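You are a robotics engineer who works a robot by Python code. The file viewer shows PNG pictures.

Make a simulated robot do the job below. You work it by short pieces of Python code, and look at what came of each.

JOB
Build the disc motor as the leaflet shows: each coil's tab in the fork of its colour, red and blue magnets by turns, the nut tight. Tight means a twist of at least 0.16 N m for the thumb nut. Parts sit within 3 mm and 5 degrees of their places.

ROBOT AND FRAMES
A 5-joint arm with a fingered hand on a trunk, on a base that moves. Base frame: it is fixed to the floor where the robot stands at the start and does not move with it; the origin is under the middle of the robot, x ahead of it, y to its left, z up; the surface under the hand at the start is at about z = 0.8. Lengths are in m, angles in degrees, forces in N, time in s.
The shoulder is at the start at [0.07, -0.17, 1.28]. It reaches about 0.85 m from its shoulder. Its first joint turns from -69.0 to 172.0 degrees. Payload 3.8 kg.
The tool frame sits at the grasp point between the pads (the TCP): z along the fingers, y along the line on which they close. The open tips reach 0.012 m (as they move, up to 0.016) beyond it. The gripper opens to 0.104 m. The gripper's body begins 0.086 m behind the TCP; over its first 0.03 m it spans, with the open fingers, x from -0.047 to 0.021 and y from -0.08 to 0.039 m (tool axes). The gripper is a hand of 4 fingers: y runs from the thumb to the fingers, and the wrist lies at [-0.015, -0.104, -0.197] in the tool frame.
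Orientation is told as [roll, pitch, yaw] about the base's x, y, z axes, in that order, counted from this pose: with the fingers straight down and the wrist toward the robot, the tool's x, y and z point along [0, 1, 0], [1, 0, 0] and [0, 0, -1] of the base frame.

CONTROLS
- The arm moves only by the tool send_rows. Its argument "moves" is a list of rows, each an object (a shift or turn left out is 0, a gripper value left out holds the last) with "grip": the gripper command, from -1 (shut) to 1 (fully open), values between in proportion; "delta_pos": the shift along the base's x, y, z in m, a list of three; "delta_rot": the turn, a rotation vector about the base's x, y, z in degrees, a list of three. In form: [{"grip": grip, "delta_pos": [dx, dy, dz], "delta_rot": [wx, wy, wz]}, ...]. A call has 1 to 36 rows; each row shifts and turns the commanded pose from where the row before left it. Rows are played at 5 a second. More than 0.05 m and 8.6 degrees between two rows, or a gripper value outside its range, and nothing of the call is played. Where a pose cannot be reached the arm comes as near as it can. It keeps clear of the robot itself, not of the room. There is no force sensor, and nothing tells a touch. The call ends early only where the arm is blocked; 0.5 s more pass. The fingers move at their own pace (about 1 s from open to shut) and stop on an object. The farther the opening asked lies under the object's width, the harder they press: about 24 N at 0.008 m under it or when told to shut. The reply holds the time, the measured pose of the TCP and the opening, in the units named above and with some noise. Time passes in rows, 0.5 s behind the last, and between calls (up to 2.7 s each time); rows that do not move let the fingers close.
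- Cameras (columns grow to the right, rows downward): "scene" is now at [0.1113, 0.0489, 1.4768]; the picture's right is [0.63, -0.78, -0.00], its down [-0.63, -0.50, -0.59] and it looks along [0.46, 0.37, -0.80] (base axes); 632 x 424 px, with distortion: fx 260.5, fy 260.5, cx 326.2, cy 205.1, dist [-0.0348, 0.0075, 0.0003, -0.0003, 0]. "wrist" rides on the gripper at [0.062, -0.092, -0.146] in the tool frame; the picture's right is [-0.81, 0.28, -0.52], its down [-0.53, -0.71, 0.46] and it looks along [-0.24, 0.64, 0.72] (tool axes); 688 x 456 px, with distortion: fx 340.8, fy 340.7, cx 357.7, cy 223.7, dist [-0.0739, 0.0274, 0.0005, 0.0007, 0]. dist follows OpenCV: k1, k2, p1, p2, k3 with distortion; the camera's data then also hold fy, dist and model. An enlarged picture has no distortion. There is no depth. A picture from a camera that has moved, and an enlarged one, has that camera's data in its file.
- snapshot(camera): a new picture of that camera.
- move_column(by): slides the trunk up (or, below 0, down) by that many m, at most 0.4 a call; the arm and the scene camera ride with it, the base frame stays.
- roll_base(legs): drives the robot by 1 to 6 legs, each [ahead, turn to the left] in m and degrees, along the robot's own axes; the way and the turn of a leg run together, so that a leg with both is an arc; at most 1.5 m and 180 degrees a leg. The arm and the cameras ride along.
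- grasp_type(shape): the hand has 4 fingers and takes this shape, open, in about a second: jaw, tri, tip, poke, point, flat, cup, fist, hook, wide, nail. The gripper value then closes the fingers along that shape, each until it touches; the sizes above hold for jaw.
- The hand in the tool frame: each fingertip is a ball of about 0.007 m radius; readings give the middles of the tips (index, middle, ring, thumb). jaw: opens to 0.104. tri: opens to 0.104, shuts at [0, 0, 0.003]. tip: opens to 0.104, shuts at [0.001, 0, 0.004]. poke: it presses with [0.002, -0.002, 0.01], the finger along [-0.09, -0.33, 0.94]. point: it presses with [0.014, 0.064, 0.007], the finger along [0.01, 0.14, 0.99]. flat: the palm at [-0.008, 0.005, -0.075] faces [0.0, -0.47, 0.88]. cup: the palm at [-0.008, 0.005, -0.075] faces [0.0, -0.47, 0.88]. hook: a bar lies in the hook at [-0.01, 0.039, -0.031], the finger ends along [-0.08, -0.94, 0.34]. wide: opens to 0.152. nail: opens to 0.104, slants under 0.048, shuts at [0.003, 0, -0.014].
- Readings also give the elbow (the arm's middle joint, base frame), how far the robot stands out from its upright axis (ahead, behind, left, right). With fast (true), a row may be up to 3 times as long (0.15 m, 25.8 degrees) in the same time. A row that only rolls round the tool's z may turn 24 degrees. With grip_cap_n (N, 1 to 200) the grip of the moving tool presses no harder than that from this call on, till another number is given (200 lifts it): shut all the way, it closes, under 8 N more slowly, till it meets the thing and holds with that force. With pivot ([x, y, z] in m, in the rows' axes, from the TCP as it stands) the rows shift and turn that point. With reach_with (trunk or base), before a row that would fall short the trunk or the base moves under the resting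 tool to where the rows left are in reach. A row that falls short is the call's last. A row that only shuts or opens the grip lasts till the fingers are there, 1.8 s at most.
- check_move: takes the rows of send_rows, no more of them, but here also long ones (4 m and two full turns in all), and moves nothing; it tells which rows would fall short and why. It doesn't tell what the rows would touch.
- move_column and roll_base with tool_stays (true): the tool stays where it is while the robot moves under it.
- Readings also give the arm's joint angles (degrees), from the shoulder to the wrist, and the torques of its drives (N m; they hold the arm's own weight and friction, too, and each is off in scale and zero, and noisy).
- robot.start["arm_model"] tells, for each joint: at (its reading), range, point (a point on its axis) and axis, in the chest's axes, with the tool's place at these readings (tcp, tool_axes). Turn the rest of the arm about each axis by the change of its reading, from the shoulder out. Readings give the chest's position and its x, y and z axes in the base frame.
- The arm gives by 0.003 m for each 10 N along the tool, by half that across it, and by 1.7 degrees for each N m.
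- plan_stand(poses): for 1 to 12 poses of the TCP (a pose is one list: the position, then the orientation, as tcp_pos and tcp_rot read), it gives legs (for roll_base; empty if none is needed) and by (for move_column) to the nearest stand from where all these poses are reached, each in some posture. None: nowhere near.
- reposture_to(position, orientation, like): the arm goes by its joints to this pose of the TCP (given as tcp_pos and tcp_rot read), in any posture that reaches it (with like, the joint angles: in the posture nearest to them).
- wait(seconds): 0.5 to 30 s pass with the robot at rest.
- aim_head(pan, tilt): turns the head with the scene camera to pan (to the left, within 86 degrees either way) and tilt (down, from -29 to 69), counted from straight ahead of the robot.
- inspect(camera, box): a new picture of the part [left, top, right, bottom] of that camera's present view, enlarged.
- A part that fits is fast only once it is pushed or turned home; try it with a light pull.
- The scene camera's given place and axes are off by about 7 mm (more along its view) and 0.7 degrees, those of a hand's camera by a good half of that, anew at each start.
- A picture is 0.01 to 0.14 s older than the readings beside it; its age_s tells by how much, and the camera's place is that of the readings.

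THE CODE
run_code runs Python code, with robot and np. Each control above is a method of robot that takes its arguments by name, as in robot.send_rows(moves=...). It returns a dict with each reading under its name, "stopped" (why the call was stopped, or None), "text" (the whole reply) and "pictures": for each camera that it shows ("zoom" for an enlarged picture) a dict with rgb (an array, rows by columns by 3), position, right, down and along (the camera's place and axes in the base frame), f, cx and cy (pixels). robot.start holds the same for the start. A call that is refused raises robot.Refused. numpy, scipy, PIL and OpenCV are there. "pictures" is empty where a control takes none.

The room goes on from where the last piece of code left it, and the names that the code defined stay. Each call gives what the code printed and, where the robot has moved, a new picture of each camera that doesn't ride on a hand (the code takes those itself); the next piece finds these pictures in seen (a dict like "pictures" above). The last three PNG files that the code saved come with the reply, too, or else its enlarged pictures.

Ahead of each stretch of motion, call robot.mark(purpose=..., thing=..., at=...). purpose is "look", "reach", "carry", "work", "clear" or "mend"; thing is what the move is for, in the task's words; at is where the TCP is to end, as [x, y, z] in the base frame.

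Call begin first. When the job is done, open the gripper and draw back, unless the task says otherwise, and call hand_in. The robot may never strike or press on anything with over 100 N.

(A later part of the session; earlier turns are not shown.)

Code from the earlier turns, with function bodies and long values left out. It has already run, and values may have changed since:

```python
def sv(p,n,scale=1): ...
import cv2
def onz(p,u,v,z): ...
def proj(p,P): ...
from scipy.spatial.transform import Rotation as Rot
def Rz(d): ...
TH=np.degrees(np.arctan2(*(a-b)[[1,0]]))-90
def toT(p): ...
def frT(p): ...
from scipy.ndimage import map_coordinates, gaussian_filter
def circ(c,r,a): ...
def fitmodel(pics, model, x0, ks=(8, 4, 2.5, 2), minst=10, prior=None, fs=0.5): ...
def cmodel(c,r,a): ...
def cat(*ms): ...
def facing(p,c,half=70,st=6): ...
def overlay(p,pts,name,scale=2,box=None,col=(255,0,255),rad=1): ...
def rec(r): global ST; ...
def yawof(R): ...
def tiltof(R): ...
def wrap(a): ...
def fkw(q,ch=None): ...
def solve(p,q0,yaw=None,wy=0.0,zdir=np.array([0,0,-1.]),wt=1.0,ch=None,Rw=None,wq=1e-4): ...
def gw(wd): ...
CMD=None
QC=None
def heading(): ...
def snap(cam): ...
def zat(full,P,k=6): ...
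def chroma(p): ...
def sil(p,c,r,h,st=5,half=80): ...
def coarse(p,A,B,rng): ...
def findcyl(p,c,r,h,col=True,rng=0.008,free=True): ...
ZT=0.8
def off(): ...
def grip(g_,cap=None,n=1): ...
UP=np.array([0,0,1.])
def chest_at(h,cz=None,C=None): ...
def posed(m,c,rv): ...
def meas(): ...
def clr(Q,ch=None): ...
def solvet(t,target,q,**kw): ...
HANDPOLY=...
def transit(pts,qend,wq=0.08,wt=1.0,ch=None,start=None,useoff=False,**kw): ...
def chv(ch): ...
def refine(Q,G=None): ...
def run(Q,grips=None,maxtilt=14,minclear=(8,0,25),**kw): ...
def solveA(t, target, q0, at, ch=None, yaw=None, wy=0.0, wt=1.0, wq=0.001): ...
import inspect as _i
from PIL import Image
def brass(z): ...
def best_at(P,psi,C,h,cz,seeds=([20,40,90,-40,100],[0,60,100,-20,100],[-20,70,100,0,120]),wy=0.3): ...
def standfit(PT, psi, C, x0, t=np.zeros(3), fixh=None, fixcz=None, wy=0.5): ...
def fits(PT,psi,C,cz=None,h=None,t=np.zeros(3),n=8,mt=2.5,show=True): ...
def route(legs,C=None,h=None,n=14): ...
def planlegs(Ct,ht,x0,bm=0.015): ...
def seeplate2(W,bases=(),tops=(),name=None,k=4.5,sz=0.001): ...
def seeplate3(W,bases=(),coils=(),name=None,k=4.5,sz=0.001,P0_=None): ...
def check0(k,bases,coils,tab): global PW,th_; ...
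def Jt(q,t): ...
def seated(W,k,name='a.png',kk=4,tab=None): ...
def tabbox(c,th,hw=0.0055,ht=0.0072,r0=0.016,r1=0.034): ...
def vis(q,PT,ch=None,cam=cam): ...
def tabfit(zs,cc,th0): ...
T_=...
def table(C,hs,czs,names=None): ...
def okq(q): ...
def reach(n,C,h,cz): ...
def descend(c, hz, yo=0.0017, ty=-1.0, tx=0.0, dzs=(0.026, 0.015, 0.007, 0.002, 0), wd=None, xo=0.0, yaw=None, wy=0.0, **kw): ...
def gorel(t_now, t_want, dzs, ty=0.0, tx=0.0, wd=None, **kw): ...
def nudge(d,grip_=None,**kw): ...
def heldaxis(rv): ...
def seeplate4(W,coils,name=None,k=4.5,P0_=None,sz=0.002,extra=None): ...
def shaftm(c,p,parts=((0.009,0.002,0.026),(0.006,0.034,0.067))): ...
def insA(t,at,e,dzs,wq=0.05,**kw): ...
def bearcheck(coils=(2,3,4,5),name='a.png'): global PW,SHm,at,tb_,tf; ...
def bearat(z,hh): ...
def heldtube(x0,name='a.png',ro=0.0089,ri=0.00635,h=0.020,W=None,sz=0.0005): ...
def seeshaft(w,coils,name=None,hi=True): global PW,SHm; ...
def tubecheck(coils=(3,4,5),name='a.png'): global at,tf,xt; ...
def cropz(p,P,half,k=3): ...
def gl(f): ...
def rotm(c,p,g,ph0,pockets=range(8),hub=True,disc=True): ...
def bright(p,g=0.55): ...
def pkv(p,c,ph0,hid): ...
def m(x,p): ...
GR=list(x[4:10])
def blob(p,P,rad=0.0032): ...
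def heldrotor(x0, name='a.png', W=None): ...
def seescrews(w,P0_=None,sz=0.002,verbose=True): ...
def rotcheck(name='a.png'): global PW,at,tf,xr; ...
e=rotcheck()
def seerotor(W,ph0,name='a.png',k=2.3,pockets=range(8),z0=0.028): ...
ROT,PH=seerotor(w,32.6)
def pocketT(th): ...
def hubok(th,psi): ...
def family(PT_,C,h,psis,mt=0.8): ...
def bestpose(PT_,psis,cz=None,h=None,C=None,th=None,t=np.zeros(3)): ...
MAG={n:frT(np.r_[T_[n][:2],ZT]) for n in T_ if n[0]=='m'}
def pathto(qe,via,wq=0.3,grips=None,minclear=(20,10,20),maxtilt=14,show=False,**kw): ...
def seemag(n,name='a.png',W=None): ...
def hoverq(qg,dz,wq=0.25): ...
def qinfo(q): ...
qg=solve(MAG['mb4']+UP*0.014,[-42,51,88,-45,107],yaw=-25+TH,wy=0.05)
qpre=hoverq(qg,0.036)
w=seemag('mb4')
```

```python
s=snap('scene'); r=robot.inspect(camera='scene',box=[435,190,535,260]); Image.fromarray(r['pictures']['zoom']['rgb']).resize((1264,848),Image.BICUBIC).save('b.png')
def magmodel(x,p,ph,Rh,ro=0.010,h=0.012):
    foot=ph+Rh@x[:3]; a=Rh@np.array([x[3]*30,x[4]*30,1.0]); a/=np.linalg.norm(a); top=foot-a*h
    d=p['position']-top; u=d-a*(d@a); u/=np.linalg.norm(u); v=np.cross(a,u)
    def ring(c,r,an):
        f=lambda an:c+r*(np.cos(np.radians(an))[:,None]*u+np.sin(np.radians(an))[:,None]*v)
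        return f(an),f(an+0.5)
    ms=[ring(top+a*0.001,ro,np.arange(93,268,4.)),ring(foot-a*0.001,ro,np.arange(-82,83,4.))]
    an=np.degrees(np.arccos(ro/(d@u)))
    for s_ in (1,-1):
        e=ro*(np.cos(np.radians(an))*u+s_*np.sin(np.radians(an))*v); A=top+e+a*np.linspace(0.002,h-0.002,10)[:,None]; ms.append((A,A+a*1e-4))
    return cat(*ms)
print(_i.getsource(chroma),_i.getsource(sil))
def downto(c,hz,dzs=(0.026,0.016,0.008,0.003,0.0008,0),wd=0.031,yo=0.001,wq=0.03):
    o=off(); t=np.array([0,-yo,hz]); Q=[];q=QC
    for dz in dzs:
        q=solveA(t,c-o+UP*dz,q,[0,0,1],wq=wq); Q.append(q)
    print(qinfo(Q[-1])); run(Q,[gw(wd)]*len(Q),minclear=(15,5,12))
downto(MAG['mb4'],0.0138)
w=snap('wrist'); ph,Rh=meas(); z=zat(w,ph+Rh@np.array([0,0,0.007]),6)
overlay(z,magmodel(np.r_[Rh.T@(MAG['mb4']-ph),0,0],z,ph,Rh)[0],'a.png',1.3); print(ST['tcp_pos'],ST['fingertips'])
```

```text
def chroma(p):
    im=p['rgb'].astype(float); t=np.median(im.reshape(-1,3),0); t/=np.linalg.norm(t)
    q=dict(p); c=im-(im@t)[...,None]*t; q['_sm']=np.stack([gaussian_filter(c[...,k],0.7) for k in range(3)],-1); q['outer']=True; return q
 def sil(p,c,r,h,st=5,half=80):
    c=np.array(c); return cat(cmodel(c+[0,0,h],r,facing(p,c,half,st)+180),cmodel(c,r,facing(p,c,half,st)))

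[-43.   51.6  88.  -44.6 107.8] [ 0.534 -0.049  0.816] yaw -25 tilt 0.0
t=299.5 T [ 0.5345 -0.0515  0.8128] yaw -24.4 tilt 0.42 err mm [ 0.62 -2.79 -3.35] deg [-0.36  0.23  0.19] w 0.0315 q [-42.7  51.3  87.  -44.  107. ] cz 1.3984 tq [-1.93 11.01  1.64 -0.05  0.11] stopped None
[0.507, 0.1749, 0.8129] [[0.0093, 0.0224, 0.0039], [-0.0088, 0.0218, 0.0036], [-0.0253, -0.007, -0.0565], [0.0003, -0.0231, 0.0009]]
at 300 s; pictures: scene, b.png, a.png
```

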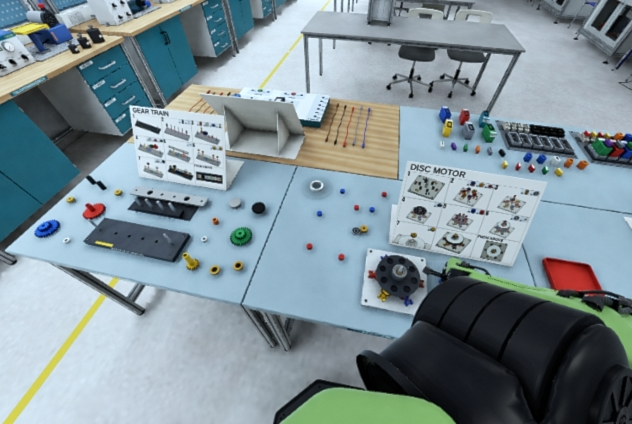

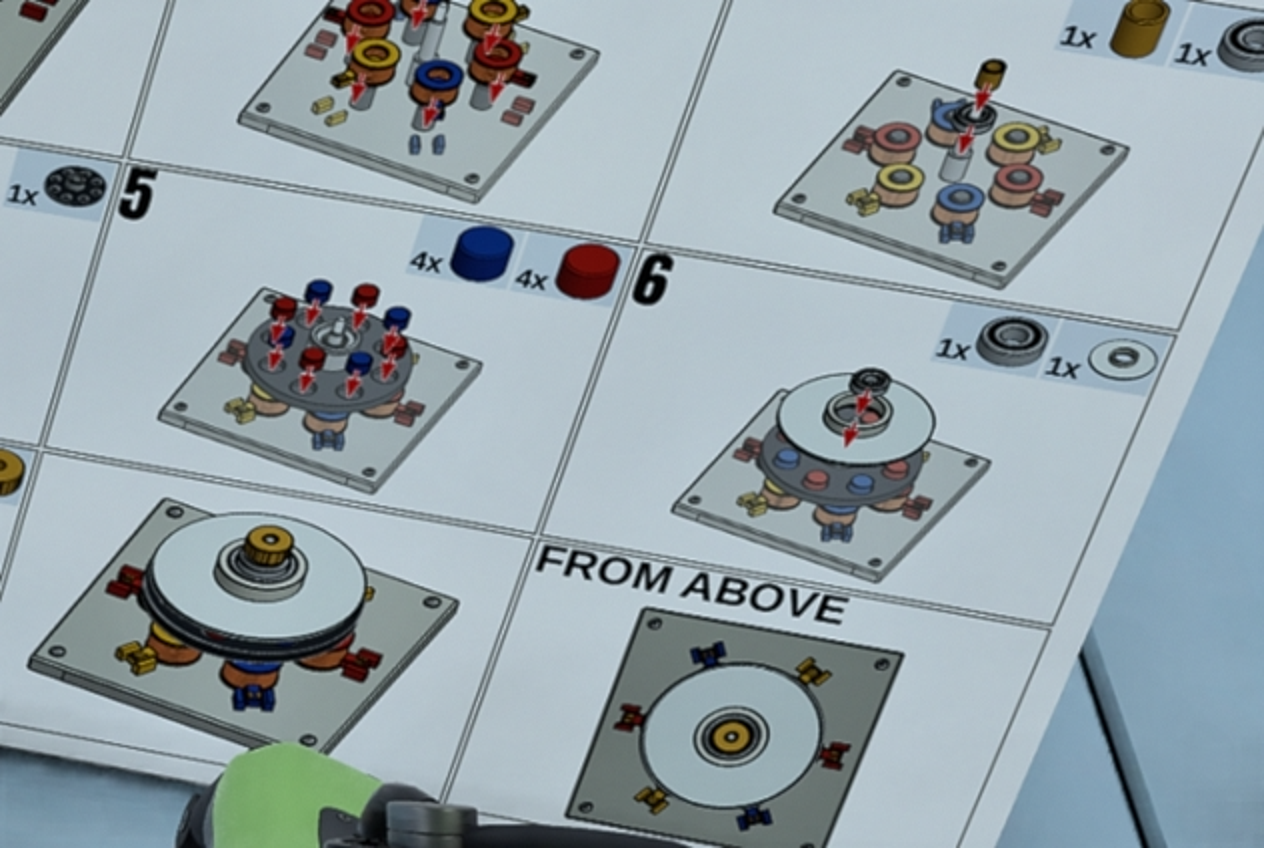

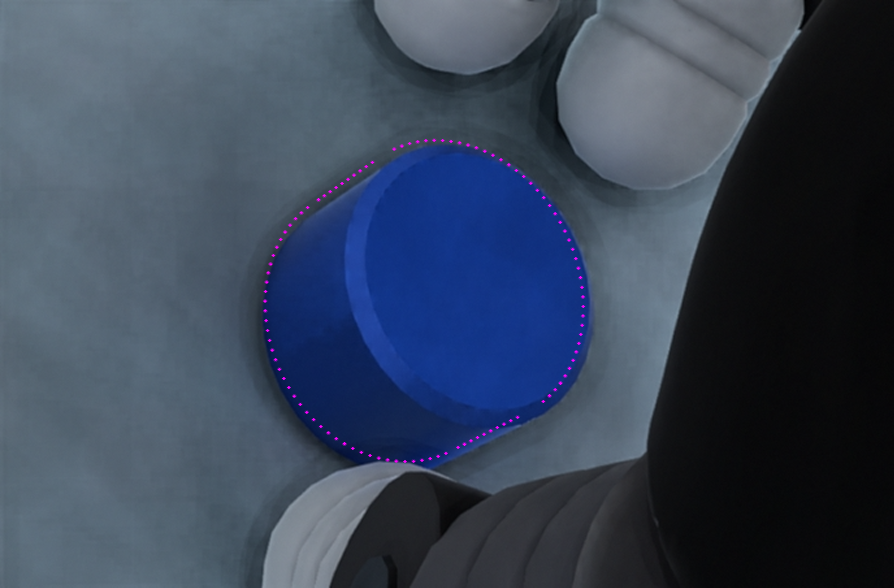

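```python
def m(x,p):
    c=np.r_[x[:2],ZT]; f=lambda hw,st=4: facing(p,c,hw,st)
    return cat(cmodel(c+UP*x[3],x[2],f(85)+180),cmodel(c+UP*0.001,x[2],f(80)[:-12]))
zc=chroma(z); x,info=fitmodel(zc,m,[*MAG['mb4'][:2],0.010,0.012],ks=(14,6,3)); print((x[2:]*1e3).round(2),info)
m2=lambda y,p: cat(cmodel(np.r_[x[:2],ZT+y[1]],y[0],facing(p,MAG['mb4'],100,4)))
zb=dict(z); zb.pop('_sm',None); y,info=fitmodel(zb,m2,[x[2]-0.001,x[3]+0.001],ks=(6,3,2),minst=3); print((y*1e3).round(2),info)
overlay(z,np.vstack([m(x,z)[0],m2(y,z)[0]]),'b.png',1.3)
grip(-1,cap=6)
w=snap('wrist'); ph,Rh=meas(); z=zat(w,ph+Rh@np.array([0,0,0.007]),6); sv(z,'a.png',1.3)
```

```text
[ 9.88 12.61] {'med': 0.21, 'n': 72, 'inl': 0.9}
[ 8.89 13.83] {'med': 0.19, 'n': 50, 'inl': 1.0}
t=300.8 T [ 0.5345 -0.0514  0.813 ] yaw -24.4 tilt 0.41 err mm [ 0.6  -2.69 -3.06] deg [-0.34  0.22  0.22] w 0.0119 q [-42.7  51.3  87.1 -44.  107. ] cz 1.3984 tq [-2.12 10.4   2.16 -0.15  0.11] stopped None
tips [[0.0088, 0.0116, 0.0045], [-0.009, 0.0086, 0.0022], [0.0, -0.0175, 0.0029]]
at 301 s; pictures: scene, b.png, a.png
```

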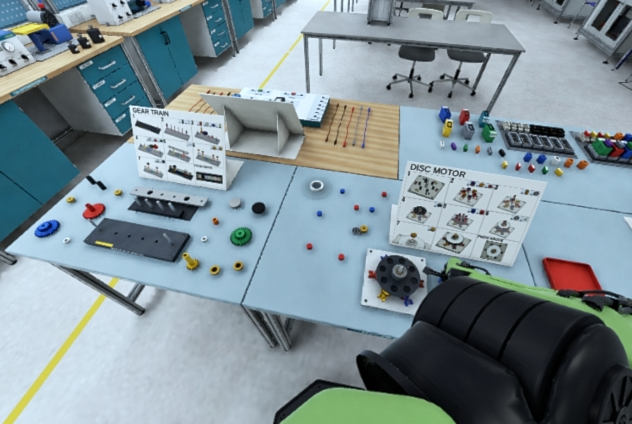

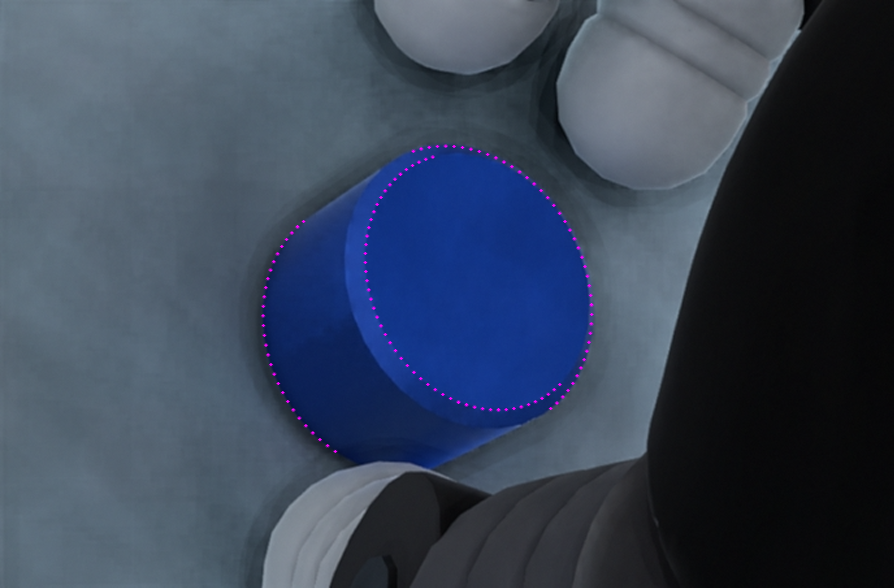

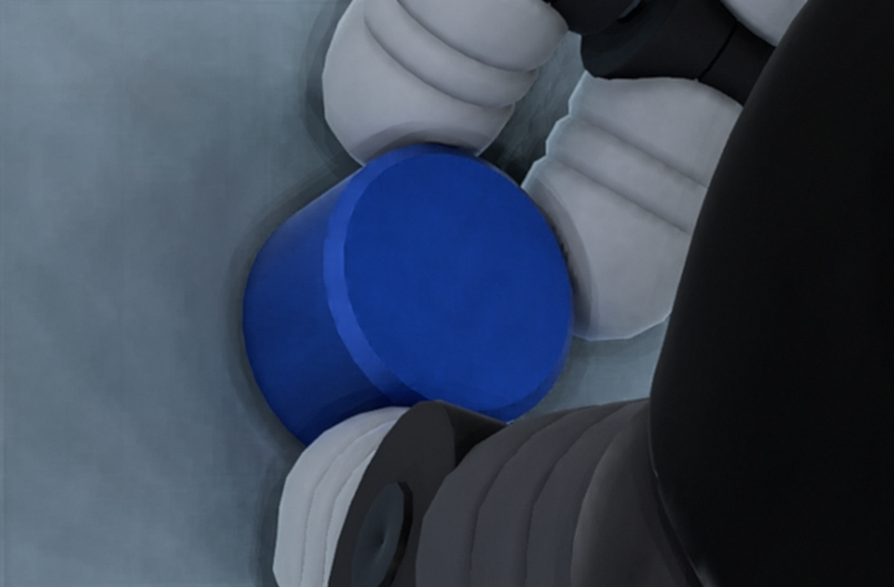

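```python
def magmodel(x,p,ph,Rh,ro=0.00995,h=0.014):
    foot=ph+Rh@x[:3]; a=Rh@np.array([x[3]*30,x[4]*30,1.0]); a/=np.linalg.norm(a); top=foot-a*h
    d=p['position']-top; u=d-a*(d@a); u/=np.linalg.norm(u); v=np.cross(a,u)
    def ring(c,r,an):
        f=lambda an:c+r*(np.cos(np.radians(an))[:,None]*u+np.sin(np.radians(an))[:,None]*v)
        return f(an),f(an+0.5)
    ms=[ring(top+a*0.001,ro,np.arange(93,268,4.)),ring(foot-a*0.001,ro,np.arange(-82,83,4.))]
    an=np.degrees(np.arccos(ro/(d@u)))
    for s_ in (1,-1):
        e=ro*(np.cos(np.radians(an))*u+s_*np.sin(np.radians(an))*v); A=top+e+a*np.linspace(0.002,h-0.002,10)[:,None]; ms.append((A,A+a*1e-4))
    ms.append(ring(top,ro-0.001,np.arange(-95,96,5.)))
    return cat(*ms)
def heldmag(x0,name='a.png',W=None,sz=0.0007):
    W=W or snap('wrist'); ph,Rh=meas(); z=zat(W,ph+Rh@np.array([0,0,0.007]),6); x0=np.array(x0,float)
    im=z['rgb'].astype(float); sat=(im.max(2)-im.min(2))/(im.max(2)+8); mk=sat>0.55
    from scipy.ndimage import label,binary_fill_holes,binary_opening
    lb,_=label(binary_opening(mk,iterations=2)); c0=proj(z,ph+Rh@(x0[:3]-[0,0,0.011])).round().astype(int); mk=binary_fill_holes(lb==lb[c0[1],c0[0]])
    zs=dict(z); zs['_sm']=np.dstack([gaussian_filter(mk*100.,1.0)]*3); n=len(magmodel(x0,z,ph,Rh)[0])-39
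    th=lambda A: (lambda uv:(uv[:,1]>290)&(uv[:,0]>215)&(uv[:,0]<410))(proj(z,A))
    d,_=coarse(zs,*(v[:n] for v in magmodel(x0,z,ph,Rh)),50); ft=ph+Rh@x0[:3]; x0[:3]=Rh.T@(onz(z,*(proj(z,ft)+d),ft[2])-ph)
    keep=~th(magmodel(x0,z,ph,Rh)[0]); z['i']=1; zs['i']=0
    def m(x,p):
        A,B=magmodel(x,p,ph,Rh); k=keep&((np.arange(len(A))>=n) if p['i'] else (np.arange(len(A))<n)); return A[k],B[k]
    x,info=fitmodel([zs,z],m,x0,ks=(9,5,3,2),minst=3,prior=lambda x:np.array([(x[2]-x0[2])/sz*2]))
    print('magnet foot',(x[:3]*1e3).round(2),'axis',np.degrees(x[3:5]*30).round(1),info)
    if name: overlay(z,magmodel(x,z,ph,Rh)[0][keep],name,1.1)
    return x
xm=heldmag([0,-0.001,0.0133,0,0],None,W=w)
def pkw(th,ROT_=None): return (ROT if ROT_ is None else ROT_)+Rz(TH+th)@[0.05,0,0.010]
th=PH-90
robot.mark(purpose="carry",thing="blue magnet",at=[float(x) for x in pkw(th)+UP*0.012])
qs=solveA(xm[:3],pkw(th),[-44,56,104,-46,92],[0,0,1],yaw=5+TH,wy=0.05); print(qinfo(qs))
qe=hoverq(qs,0.012,0.1); print(qinfo(qe))
pathto(qe,[(0.534,-0.042,0.85),(0.533,0.0,0.885)],wq=0.8,show=True,minclear=(20,-10,15),step=0.03,acc=0.007)
w=snap('wrist'); xm=heldmag(xm,'a.png',W=w); Image.fromarray(bright(w,0.7)['rgb']).save('w.png')
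```

```text
magnet foot [ 2.44 -2.69 14.53] axis [ 0.  -0.4] {'med': 0.3, 'n': 103, 'inl': 0.79}
[-44.8  57.7 103.4 -43.3  92.1] [0.534 0.058 0.866] yaw 2 tilt 0.1
[-47.1  61.2 105.9 -45.1  96.6] [0.534 0.058 0.878] yaw 1 tilt 0.1
[-44.  53.  89. -45. 108.] [ 0.534 -0.048  0.821] -23 0.5 [65. 68. 37.]
[-46.  55.  92. -45. 108.] [ 0.534 -0.045  0.832] -20 1.8 [68. 75. 48.]
[-49.  59.  96. -47. 108.] [ 0.534 -0.038  0.848] -16 3.6 [75. 84. 64.]
[-52.  63. 101. -50. 107.] [ 0.534 -0.023  0.866] -11 5.6 [85. 91. 82.]
[-52.  65. 105. -51. 105.] [0.533 0.    0.879] -7 6.1 [91. 76. 94.]
[-51.  65. 106. -49. 102.] [0.533 0.024 0.882] -3 4.3 [93. 57. 98.]
[-49.  63. 106. -47.  99.] [0.534 0.041 0.88 ] 0 2.2 [93. 43. 96.]
[-48.  62. 106. -46.  98.] [0.534 0.052 0.879] 1 0.8 [92. 33. 95.]
[-47.  61. 106. -45.  97.] [0.534 0.058 0.878] 1 0.1 [92. 29. 94.]
rows 9 clear [65. 29. 37.] max tilt 6.1
t=303.1 T [0.5344 0.0546 0.8772] yaw 1.1 tilt 0.42 err mm [ 0.68 -3.06 -1.08] deg [-0.23  0.18 -0.21] w 0.0118 q [-47.2  61.2 105.5 -44.9  96.7] cz 1.3984 tq [ 0.84  9.05  1.99 -0.09  0.06] stopped None
magnet foot [ 2.52 -2.09 13.97] axis [-0.3 -0.6] {'med': 0.3, 'n': 104, 'inl': 0.83}
at 303 s; pictures: scene, a.png, w.png
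```

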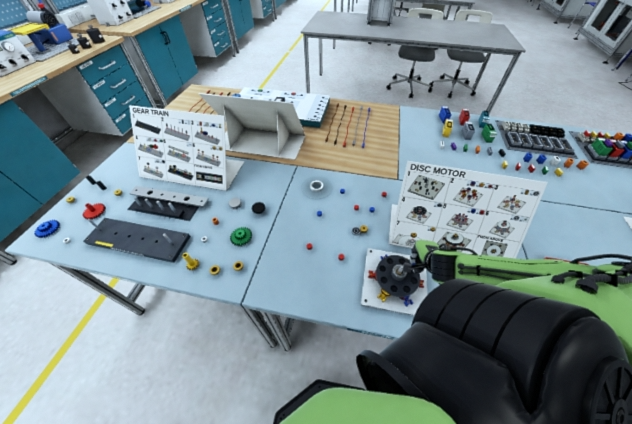

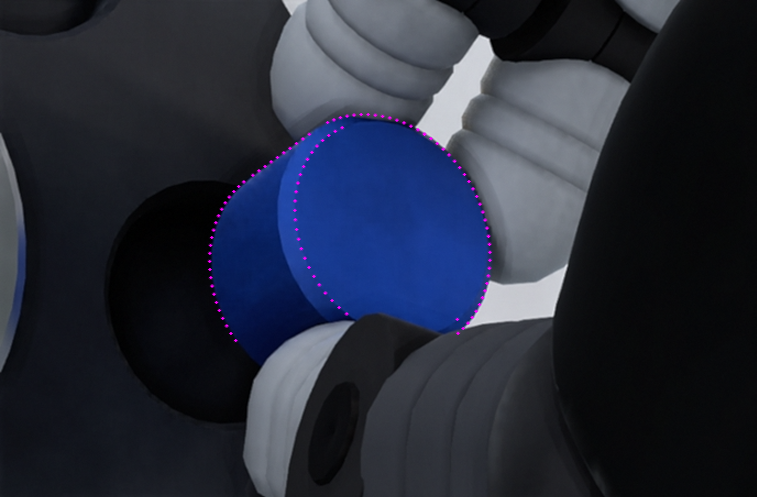

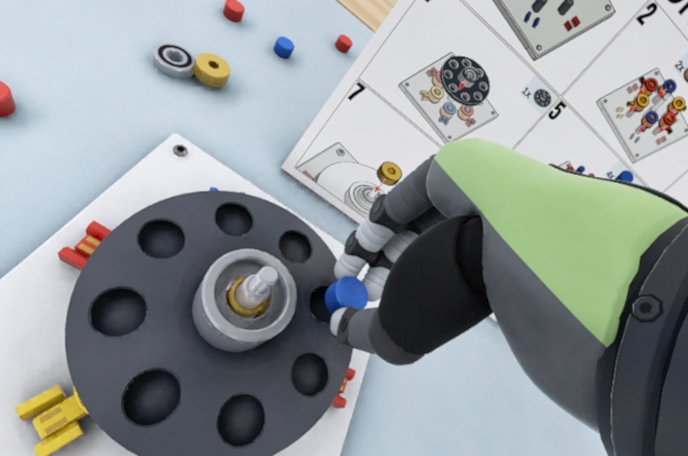

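```python
from matplotlib.path import Path as _P
HANDPOLY=np.array([(688,215),(600,175),(470,132),(435,145),(380,185),(340,240),(327,272),(323,300),(325,335),(340,355),(385,370),(420,375),(500,335),(520,380),(600,456),(688,456)])
FILL={}
def inpoly(uv,poly=HANDPOLY):
    return np.array([cv2.pointPolygonTest(poly.astype(np.float32),(float(u),float(v)),False)>=0 for u,v in uv])
def seerotor2(W,name='b.png',target=None,poly=HANDPOLY):
    global ROT,PH,RTILT
    z=bright(W,0.5); pics=[z]; zz=None
    pk=[k for k in range(8) if k not in FILL]
    def full(x,p):
        c=np.array(x[:3]); A,B=rotm(c,p,GR,x[3]*1000,pockets=pk); return posed((A-c,B-c),c,x[4:6]*30)
    def prep(p,x):
        A=full(x,p)[0]; uv=proj(W,A); k=~inpoly(uv,poly); u2=proj(p,A); k&=(u2[:,0]>8)&(u2[:,0]<680)&(u2[:,1]>8)&(u2[:,1]<448)
        # hidden by the hub or by set magnets
        for c,r,h0,h1 in [(x[:3],0.0225,0.012,0.037)]+[(x[:3]+Rz(TH+x[3]*1000+45*j)@[0.05,0,0],0.0115,0.010,0.018) for j in FILL]:
            for hh in np.linspace(h0,h1,5):
                s_=((c[2]+hh)-A[:,2])/(p['position'][2]-A[:,2]); Pq=A+(p['position']-A)*s_[:,None]
                k&=~((s_>0.004)&(np.linalg.norm((Pq-c)[:,:2],axis=1)<r-0.002*(r>0.02)))
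        p['k']=k
    x=np.r_[ROT,PH/1000,0,0]; m=lambda x,p: tuple(v[p['k']] for v in full(x,p))
    prep(z,x); d,_=coarse(z,*m(x,z),8); x[:3]=onz(z,*(proj(z,ROT+UP*0.009)+d),ROT[2]+0.009)-UP*0.009
    pr=lambda x: np.r_[x[4:6]*30/np.radians(0.5)*0.5,(x[2]-0.842)/0.002*0.3]
    x,info=fitmodel(z,m,x,ks=(5,3,2),minst=4,prior=pr)
    for cc in ([x[:3]+UP*0.01] if target is None else [x[:3]+UP*0.01,x[:3]*0.35+0.65*(x[:3]+Rz(TH+x[3]*1000+45*target)@[0.05,0,0])+UP*0.01]):
        zz=zat(W,cc,2.3 if len(pics)==1 else 3)
        if zz is not None: zz=bright(zz,0.5); prep(zz,x); pics.append(zz)
    prep(z,x); x,info=fitmodel(pics,m,x,ks=(4,3,2),minst=4,prior=pr)
    ROT=x[:3].copy(); PH=x[3]*1000; RTILT=x[4:6]*30
    print('rotor',toT(ROT).round(4),'phase %.2f'%PH,'tilt',np.degrees(toT(np.r_[RTILT,0]))[:2].round(2),info)
    if name: overlay(pics[-1],m(x,pics[-1])[0],name,1.3)
def pocket(k):
    return ROT+Rot.from_rotvec([*RTILT,0]).as_matrix()@(Rz(TH+PH+45*k)@[0.05,0,0.010])
seerotor2(w,target=6)
ph,Rh=meas(); e=ph+Rh@xm[:3]-pocket(6); print('foot - pocket',(toT(e)*1e3).round(2))
```

```text
Traceback (most recent call last):
  File "code194", line 1, in <module>
    from matplotlib.path import Path as _P
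ModuleNotFoundError: No module named 'matplotlib'
at 303 s; pictures: none, as the robot has not moved
```

```python
HANDPOLY=np.array([(688,215),(600,175),(470,132),(435,145),(380,185),(340,240),(327,272),(323,300),(325,335),(340,355),(385,370),(420,375),(500,335),(520,380),(600,456),(688,456)])
FILL={}
def inpoly(uv,poly=HANDPOLY):
    return np.array([cv2.pointPolygonTest(poly.astype(np.float32),(float(u),float(v)),False)>=0 for u,v in uv])
def seerotor2(W,name='b.png',target=None,poly=HANDPOLY):
    global ROT,PH,RTILT
    z=bright(W,0.5); pics=[z]; zz=None
    pk=[k for k in range(8) if k not in FILL]
    def full(x,p):
        c=np.array(x[:3]); A,B=rotm(c,p,GR,x[3]*1000,pockets=pk); return posed((A-c,B-c),c,x[4:6]*30)
    def prep(p,x):
        A=full(x,p)[0]; uv=proj(W,A); k=~inpoly(uv,poly); u2=proj(p,A); k&=(u2[:,0]>8)&(u2[:,0]<680)&(u2[:,1]>8)&(u2[:,1]<448)
        for c,r,h0,h1 in [(x[:3],0.0225,0.012,0.037)]+[(x[:3]+Rz(TH+x[3]*1000+45*j)@[0.05,0,0],0.0115,0.010,0.018) for j in FILL]:
            for hh in np.linspace(h0,h1,5):
                s_=((c[2]+hh)-A[:,2])/(p['position'][2]-A[:,2]); Pq=A+(p['position']-A)*s_[:,None]
                k&=~((s_>0.004)&(np.linalg.norm((Pq-c)[:,:2],axis=1)<r-0.002*(r>0.02)))
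        p['k']=k
    x=np.r_[ROT,PH/1000,0,0]; m=lambda x,p: tuple(v[p['k']] for v in full(x,p))
    prep(z,x); d,_=coarse(z,*m(x,z),8); x[:3]=onz(z,*(proj(z,ROT+UP*0.009)+d),ROT[2]+0.009)-UP*0.009
    pr=lambda x: np.r_[x[4:6]*30/np.radians(0.5)*0.5,(x[2]-0.842)/0.002*0.3]
    x,info=fitmodel(z,m,x,ks=(5,3,2),minst=4,prior=pr)
    for cc in ([x[:3]+UP*0.01] if target is None else [x[:3]+UP*0.01,x[:3]*0.35+0.65*(x[:3]+Rz(TH+x[3]*1000+45*target)@[0.05,0,0])+UP*0.01]):
        zz=zat(W,cc,2.3 if len(pics)==1 else 3)
        if zz is not None: zz=bright(zz,0.5); prep(zz,x); pics.append(zz)
    prep(z,x); x,info=fitmodel(pics,m,x,ks=(4,3,2),minst=4,prior=pr)
    ROT=x[:3].copy(); PH=x[3]*1000; RTILT=x[4:6]*30
    print('rotor',toT(ROT).round(4),'phase %.2f'%PH,'tilt',np.degrees(toT(np.r_[RTILT,0]))[:2].round(2),info)
    if name: overlay(pics[-1],m(x,pics[-1])[0],name,1.3)
def pocket(k):
    return ROT+Rot.from_rotvec([*RTILT,0]).as_matrix()@(Rz(TH+PH+45*k)@[0.05,0,0.010])
seerotor2(w,target=6)
ph,Rh=meas(); e=ph+Rh@xm[:3]-pocket(6); print('foot - pocket',(toT(e)*1e3).round(2))
```

```text
rotor [0.5047 0.1022 0.8425] phase 32.61 tilt [-0.12 -0.12] {'med': 0.31, 'n': 526, 'inl': 0.86}
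foot - pocket [ 0.61 -3.16 10.63]
at 303 s; pictures: b.png
```

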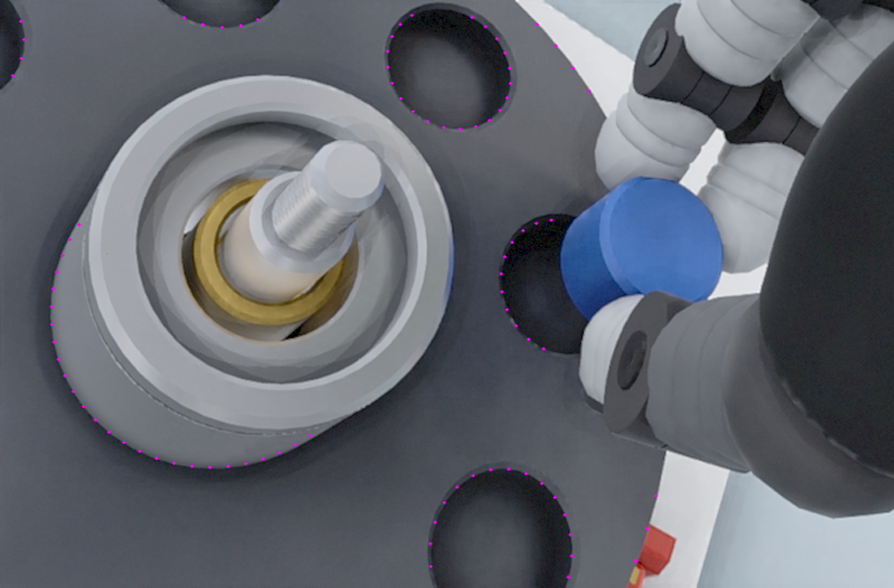

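```python
def magcheck(k,name='a.png'):
    global xm
    w=snap('wrist'); xm=heldmag(xm,name,W=w); seerotor2(w,None,target=k); ph,Rh=meas(); e=ph+Rh@xm[:3]-pocket(k)
    a=Rh@np.r_[xm[3:5]*30,1]; print('foot - pocket',(toT(e)*1e3).round(2),'axis',np.degrees(toT(a))[:2].round(1),'yaw %.0f'%(yawof(Rh)-TH)); return e
def magdown(e,dzs,wq=0.15):
    a=np.r_[xm[3:5]*15,1]; seat=CMD[0]+CMD[1]@xm[:3]-e; Q=[];q=QC
    for dz in dzs:
        q=solveA(xm[:3],seat+UP*dz,q,a,wq=wq); Q.append(q)
    run(Q,minclear=(20,-30,15))
robot.mark(purpose="work",thing="blue magnet",at=[float(x) for x in pocket(6)+UP*0.013])
magdown(e,[0.007,0.004,0.0028])
e=magcheck(6)
```

```text
t=304.1 T [0.5346 0.0577 0.868 ] yaw -0.4 tilt 0.18 err mm [ 1.54 -2.94 -2.39] deg [-0.26 -0.02  0.1 ] w 0.0118 q [-44.3  57.4 104.2 -46.   93.5] cz 1.3984 tq [0.43 9.65 2.64 0.04 0.06] stopped None
magnet foot [ 2.48 -1.93 14.07] axis [-0.4 -0.4] {'med': 0.27, 'n': 104, 'inl': 0.76}
rotor [0.5051 0.1021 0.8422] phase 32.70 tilt [-0.05 -0.2 ] {'med': 0.33, 'n': 480, 'inl': 0.86}
foot - pocket [0.67 0.14 1.64] axis [-0.3 -0.5] yaw -0
at 304 s; pictures: scene, a.png
```

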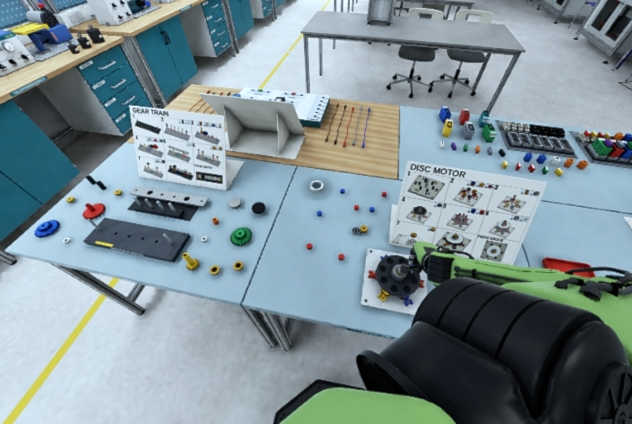

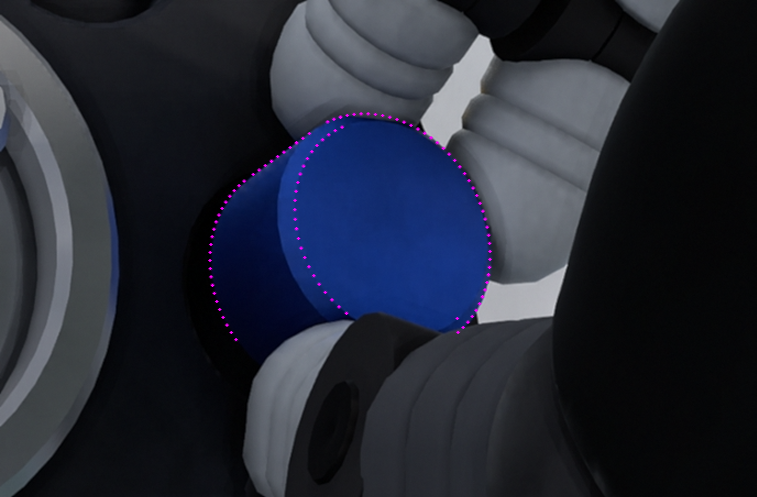

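```python
magdown(e,[-0.001])
robot.mark(purpose="clear",thing="blue magnet",at=[float(x) for x in pocket(6)+UP*0.07])
grip(gw(0.027))
p=CMD[0].copy(); Q=[];q=QC
for dz in (0.007,0.02,0.034,0.042):
    q=solve(p+UP*dz,q,wq=0.25); Q.append(q)
run(Q,minclear=(20,-30,15))
FILL[6]='b'
def magseat(k,W=None,name='a.png'):
    W=W or snap('wrist'); c=pocket(k); z=zat(W,c+UP*0.004,6)
    def m(x,p): return cat(cmodel(c+np.r_[x[:2],x[2]],0.009,np.arange(0,360,6.)))
    best=None
    for h0 in (0.005,0.008,0.012):
        x,info=fitmodel(z,m,[0,0,h0],ks=(12,6,3),minst=3,prior=lambda x:x[:2]/0.0003*3)
        if best is None or info['inl']*info['n']>best[1]['inl']*best[1]['n']: best=(x,info)
    x,info=best; print('pocket',k,'magnet top over disc',(x*1e3).round(1),info)
    if name: overlay(z,m(x,z)[0],name,1.1)
w=snap('wrist'); seerotor2(w,None); magseat(6,w)
```

```text
t=304.6 T [0.5333 0.0581 0.8663] yaw -0.9 tilt 0.13 err mm [ 0.99 -2.37 -1.58] deg [-0.36  0.05  0.15] w 0.0118 q [-43.7  56.4 104.  -46.4  92.8] cz 1.3984 tq [0.15 9.75 2.44 0.1  0.05] stopped None
t=306.0 T [0.5335 0.0581 0.8665] yaw -0.9 tilt 0.13 err mm [ 1.22 -2.42 -1.36] deg [-0.36  0.04  0.17] w 0.0281 q [-43.8  56.5 104.  -46.4  92.9] cz 1.3984 tq [-0.03  9.65  2.64  0.06  0.08] stopped None
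tips [[0.0091, 0.0208, 0.004], [-0.0082, 0.0203, 0.0042], [-0.0002, -0.0221, 0.0031]]
t=307.3 T [0.5336 0.057  0.9078] yaw -3.2 tilt 1.07 err mm [ 1.25 -3.49 -2.08] deg [-0.15  0.01 -0.1 ] w 0.0276 q [-53.1  70.6 112.3 -52.6 110.7] cz 1.3984 tq [ 0.5   8.87  2.32 -0.27  0.09] stopped None
rotor [0.5046 0.1025 0.8425] phase 32.67 tilt [ 0.01 -0.35] {'med': 0.31, 'n': 440, 'inl': 0.92}
pocket 6 magnet top over disc [-10.4   2.5  26. ] {'med': 0.15, 'n': 62, 'inl': 0.95}
at 307 s; pictures: scene, a.png
```

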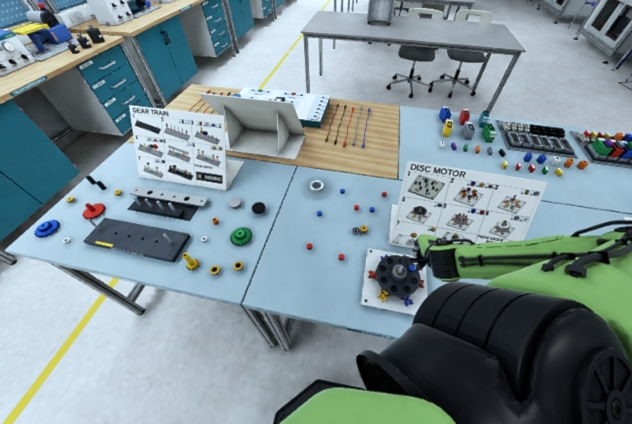

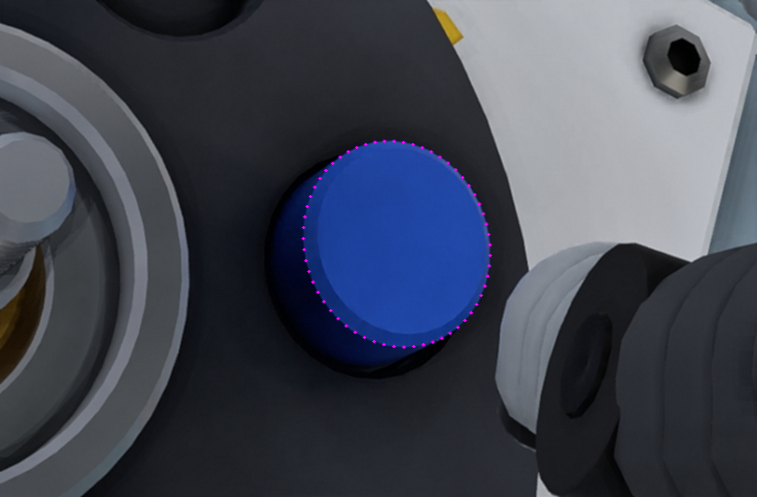

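```python
def magseat(k,W=None,name='a.png',kk=6):
    W=W or snap('wrist'); c=pocket(k); z=zat(W,c+UP*0.004,kk)
    im=z['rgb'].astype(float); mk=(im.max(2)-im.min(2))/(im.max(2)+8)>0.55; zs=dict(z); zs['_sm']=np.dstack([gaussian_filter(mk*100.,1.0)]*3)
    m=lambda x,p: cmodel(c+np.r_[x[:2],x[2]-0.001],0.00995,facing(p,c,88,4)+180)
    x,info=fitmodel(zs,m,[0,0,0.0065],ks=(30,12,5,3),minst=3,prior=lambda x:x[:2]/0.00001)
    print('pocket',k,'magnet top over disc %.1f'%(x[2]*1e3),info)
    if name: overlay(z,np.vstack([m(x,z)[0],circ(c,0.0114,np.arange(0,360,8.))]),name,1.0)
    return x[2]
magseat(6,w,'b.png')
def gomag(n,via,psi=None,seed=None,g0=0.027,wq=0.4,dz=0.036,**kw):
    col='blue' if n[1]=='b' else 'red'
    robot.mark(purpose="reach",thing=col+" magnet",at=[float(x) for x in MAG[n]+UP*0.015])
    qg=solve(MAG[n]+UP*0.015,seed if seed is not None else [5,20,70,-45,30]); print('grasp',qinfo(qg),clr([qg]))
    qpre=hoverq(qg,dz,0.03)
    pathto(qpre,via,wq=wq,grips=(g0,0.034),**kw)
    return seemag(n)
w=gomag('mr2',[(0.535,0.13,0.935),(0.548,0.23,0.90)],seed=[-6,21,87,-49,36],minclear=(20,5,20),show=True)
```

```text
pocket 6 magnet top over disc 8.1 {'med': 1.2, 'n': 47, 'inl': 0.47}
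grasp [ -5.9  21.2  87.5 -50.   36.6] [0.553 0.287 0.815] yaw 18 tilt 0.0 [142. 120.  31.]
[-52.  70. 113. -53. 110.] [0.533 0.066 0.912] -2 0.9 [110.  23. 127.]
[-50.  69. 115. -54. 106.] [0.533 0.081 0.917] 0 1.6 [112.  12. 132.]
[-46.  66. 117. -55.  98.] [0.534 0.106 0.925] 4 2.8 [116.   8. 140.]
[-40.  60. 117. -56.  88.] [0.536 0.137 0.928] 8 4.3 [115.  25. 141.]
[-32.  50. 116. -59.  77.] [0.54  0.167 0.922] 7 5.3 [114.  50. 134.]
[-24.  41. 113. -62.  67.] [0.544 0.196 0.912] 6 4.5 [112.  77. 125.]
[-18.  35. 110. -63.  59.] [0.547 0.224 0.899] 7 3.3 [117.  98. 113.]
[-13.  29. 105. -62.  51.] [0.55  0.25  0.882] 10 1.9 [126. 113.  97.]
[-10.  26. 100. -60.  45.] [0.552 0.271 0.865] 13 0.8 [137. 124.  81.]
[ -8.  24.  97. -59.  41.] [0.553 0.283 0.855] 15 0.2 [145. 131.  71.]
[ -7.  23.  95. -58.  40.] [0.553 0.287 0.851] 16 0.0 [148. 133.  67.]
rows 11 clear [110.   8.  67.] max tilt 5.3
t=309.8 T [0.5541 0.285  0.8496] yaw 15.5 tilt 0.39 err mm [ 1.26 -2.17 -1.49] deg [-0.37  0.08 -0.14] w 0.0342 q [ -6.8  23.1  95.  -57.9  40. ] cz 1.3984 tq [5.38 7.41 5.4  0.66 0.04] stopped None
mr2 [0.5544 0.2865 0.8001] r 9.98 h 11.99 {'med': 0.1, 'n': 68, 'inl': 1.0}
at 310 s; pictures: scene, b.png, a.png
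```

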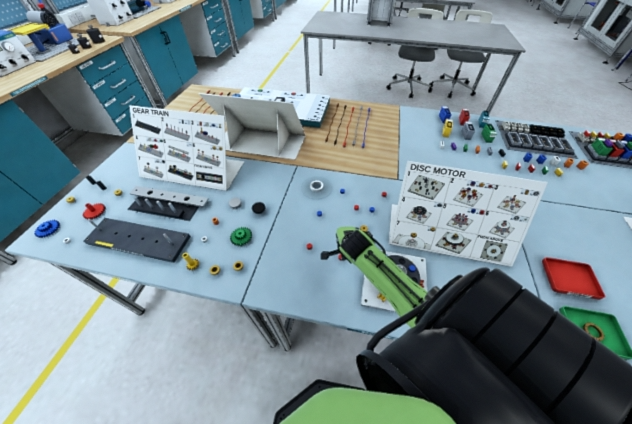

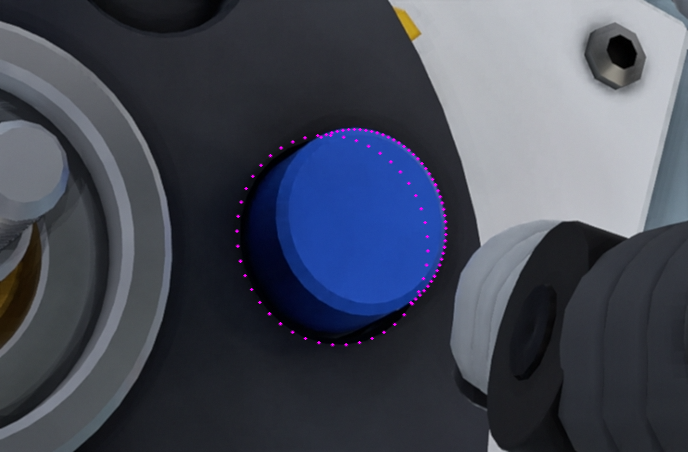

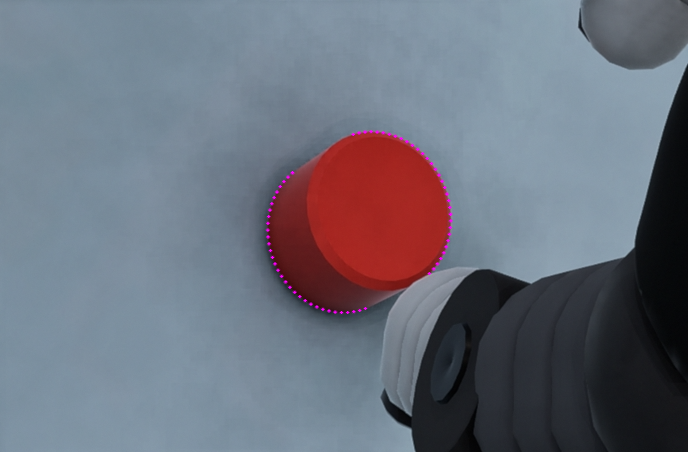

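```python
def takemag(n,hz=0.0148):
    global xm
    downto(MAG[n],hz,wd=0.029,yo=0.0005)
    grip(-1,cap=6); xm=heldmag([0.0003,-0.001,meas()[0][2]-ZT+0.0008,0,0],'b.png')
def carrymag(k,col,psi,seed,via,wq=0.5,wy=0.05,dz=0.012,**kw):
    robot.mark(purpose="carry",thing=col+" magnet",at=[float(x) for x in pocket(k)+UP*0.013])
    qs=solveA(xm[:3],pocket(k)+UP*0.002,seed,[0,0,1],yaw=psi+TH,wy=wy); print('seat',qinfo(qs),'hub at %.0f'%wrap(PH+45*k+180-(yawof(fkw(qs)[1])-TH)))
    qe=hoverq(qs,dz-0.002,0.15)
    p0=toT(CMD[0]); pathto(qe,[p0+[0,0,0.03]]+list(via),wq=wq,minclear=kw.pop('minclear',(20,0,15)),acc=0.008,**kw)
    return magcheck(k)
takemag('mr2')
e=carrymag(5,'red',-35,[-37,45,110,-77,108],[(0.53,0.22,0.905),(0.497,0.12,0.932),(0.493,0.058,0.905)],show=True)
```

```text
[ -5.7  21.1  87.5 -50.2  36.5] [0.554 0.289 0.816] yaw 18 tilt 0.0
t=311.2 T [0.5544 0.2862 0.8131] yaw 18.0 tilt 0.50 err mm [ 0.74 -2.45 -3.26] deg [-0.46  0.23 -0.15] w 0.0298 q [ -5.5  21.3  86.8 -50.1  36.4] cz 1.3984 tq [6.18 6.07 5.48 0.61 0.05] stopped None
t=312.7 T [0.5544 0.2862 0.8133] yaw 18.0 tilt 0.51 err mm [ 0.76 -2.49 -3.04] deg [-0.47  0.23 -0.16] w 0.0148 q [ -5.5  21.3  86.8 -50.2  36.4] cz 1.3984 tq [5.75 6.65 5.57 0.57 0.04] stopped None
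tips [[0.0095, 0.0137, 0.004], [-0.0093, 0.0117, 0.0041], [0.0, -0.0154, 0.0031]]
magnet foot [ 0.83  0.51 15.79] axis [0.5 0.1] {'med': 0.37, 'n': 92, 'inl': 0.74}
seat [-37.8  46.2 111.3 -76.6 108.7] [0.493 0.053 0.87 ] yaw -34 tilt 0.0 hub at 111
[ -6.  21.  89. -51.  37.] [0.554 0.289 0.822] 18 0.3 [145. 124.  38.]
[ -7.  22.  92. -54.  40.] [0.553 0.287 0.836] 16 0.9 [145. 126.  52.]
[ -9.  24.  98. -57.  44.] [0.55  0.277 0.854] 14 1.5 [140. 123.  70.]
[-13.  28. 104. -61.  50.] [0.542 0.256 0.874] 11 1.9 [131. 114.  89.]
[-18.  33. 110. -65.  58.] [0.533 0.23  0.894] 8 2.1 [126.  99. 109.]
[-24.  38. 116. -68.  67.] [0.524 0.2   0.909] 4 1.9 [127.  83. 124.]
[-29.  44. 119. -71.  76.] [0.513 0.169 0.919] -1 1.3 [133.  57. 134.]
[-34.  48. 122. -75.  86.] [0.503 0.137 0.926] -7 1.8 [142.  29. 141.]
[-38.  51. 122. -79.  96.] [0.496 0.103 0.923] -15 2.7 [146.  18. 138.]
[-41.  52. 120. -79. 103.] [0.494 0.076 0.912] -22 2.9 [142.  24. 127.]
[-41.  52. 117. -78. 107.] [0.493 0.059 0.899] -27 2.3 [137.  34. 114.]
[-41.  50. 115. -76. 109.] [0.493 0.054 0.886] -29 1.0 [131.  36. 101.]
[-40.  49. 113. -76. 109.] [0.493 0.053 0.88 ] -31 0.6 [128.  36.  96.]
rows 13 clear [126.  18.  38.] max tilt 2.9
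t=316.0 T [0.495  0.0509 0.8771] yaw -31.2 tilt 0.73 err mm [ 2.05 -2.32 -3.04] deg [-0.4   0.27 -0.25] w 0.0136 q [-39.5  48.3 112.7 -75.9 108.5] cz 1.3984 tq [-0.26  8.85  4.06 -0.22  0.03] stopped None
magnet foot [ 0.94 -0.34 14.95] axis [ 0.8 -1.5] {'med': 0.55, 'n': 97, 'inl': 0.75}
rotor [0.5062 0.1016 0.842 ] phase 32.48 tilt [-0.44 -0.08] {'med': 0.32, 'n': 469, 'inl': 0.87}
foot - pocket [-0.07 -1.18  9.84] axis [-0.6  0.8] yaw -31
at 316 s; pictures: scene, b.png, a.png
```

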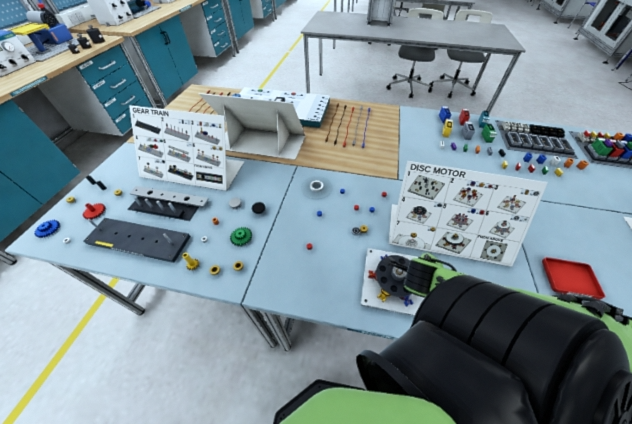

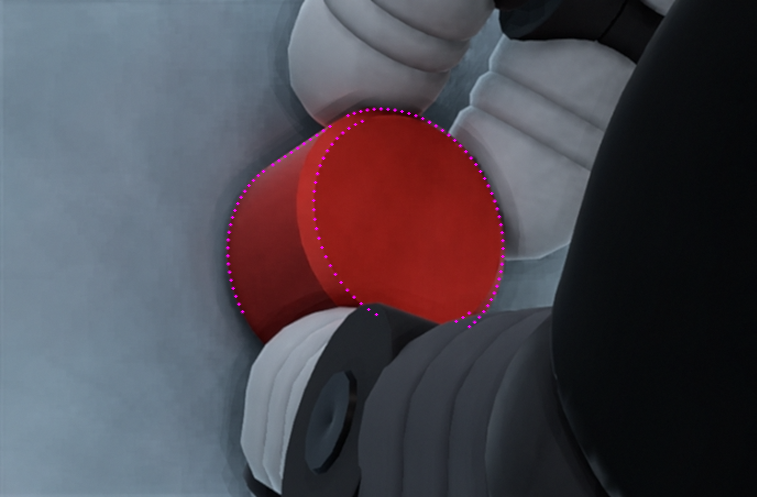

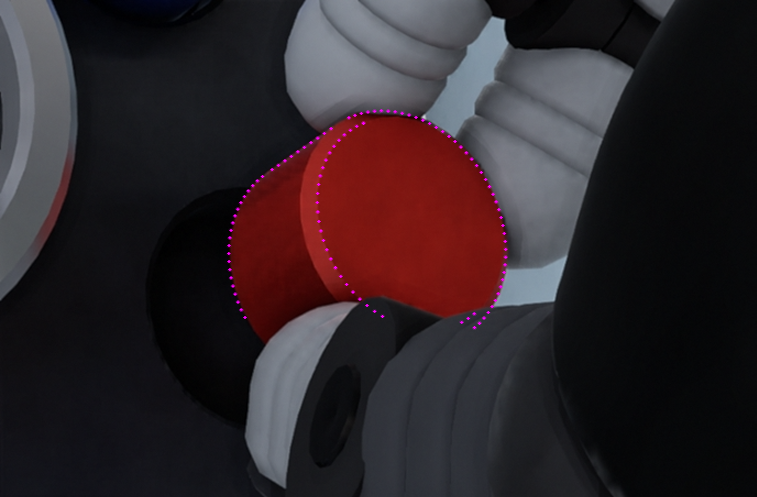

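```python
def setmag(k,col,e,wd=0.024,rise=0.042):
    robot.mark(purpose="work",thing=col+" magnet",at=[float(x) for x in pocket(k)+UP*0.013])
    magdown(e,[0.006,0.0035]); e=magcheck(k,'b.png')
    if np.hypot(e[0],e[1])>1.6e-3: magdown(e,[0.002]); e=magcheck(k,'b.png')
    assert np.hypot(e[0],e[1])<1.6e-3
    magdown(e,[0.0,-0.0012] if e[2]>0.002 else [-0.0012])
    robot.mark(purpose="clear",thing=col+" magnet",at=[float(x) for x in pocket(k)+UP*0.06])
    grip(gw(wd)); p=CMD[0].copy(); Q=[];q=QC
    for dz in (0.007,0.02,rise-0.008,rise):
        q=solve(p+UP*dz,q,wq=0.25); Q.append(q)
    run(Q,[gw(wd),gw(wd),gw(0.028),gw(0.028)],minclear=(20,-30,15))
    FILL[k]=col[0]; w=snap('wrist'); seerotor2(w,None); return magseat(k,w,'a.png',5)
setmag(5,'red',e)
```

```text
t=316.8 T [0.4946 0.0527 0.8709] yaw -33.6 tilt 0.56 err mm [ 1.58 -1.79 -2.97] deg [-0.02  0.17 -0.14] w 0.0136 q [-37.5  46.2 111.2 -77.1 108. ] cz 1.3984 tq [-1.    9.78  3.59 -0.06  0.12] stopped None
magnet foot [ 0.93 -0.26 15.  ] axis [ 0.9 -1.3] {'med': 0.38, 'n': 96, 'inl': 0.75}
rotor [0.5054 0.1018 0.8421] phase 32.59 tilt [-0.29 -0.07] {'med': 0.37, 'n': 434, 'inl': 0.87}
foot - pocket [0.27 0.42 3.51] axis [-0.7  0.9] yaw -34
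t=317.5 T [0.4932 0.0514 0.8665] yaw -36.8 tilt 0.52 err mm [ 0.55 -2.79 -2.66] deg [0.04 0.16 0.06] w 0.0132 q [-35.9  44.7 110.  -78.8 108.7] cz 1.3984 tq [-0.24  8.72  3.8  -0.25  0.06] stopped None
t=318.8 T [0.4931 0.0511 0.8665] yaw -36.7 tilt 0.54 err mm [ 0.45 -3.09 -2.63] deg [0.02 0.17 0.09] w 0.0245 q [-36.   44.7 110.  -78.8 108.7] cz 1.3984 tq [-0.4   9.21  3.71 -0.12  0.1 ] stopped None
tips [[0.0095, 0.0189, 0.0044], [-0.0092, 0.0191, 0.0042], [-0.0005, -0.0202, 0.0032]]
t=320.1 T [0.4939 0.0516 0.9087] yaw -26.2 tilt 2.56 err mm [ 1.11 -2.59 -2.35] deg [-0.11  0.01 -0.15] w 0.028 q [-45.6  56.3 119.1 -76.1 113.6] cz 1.3983 tq [-0.04  8.21  3.14 -0.1   0.01] stopped None
rotor [0.5048 0.1015 0.8418] phase 32.89 tilt [-0.4  -0.32] {'med': 0.29, 'n': 437, 'inl': 0.9}
pocket 5 magnet top over disc 6.9 {'med': 0.53, 'n': 47, 'inl': 0.74}
at 320 s; pictures: scene, b.png, a.png
```

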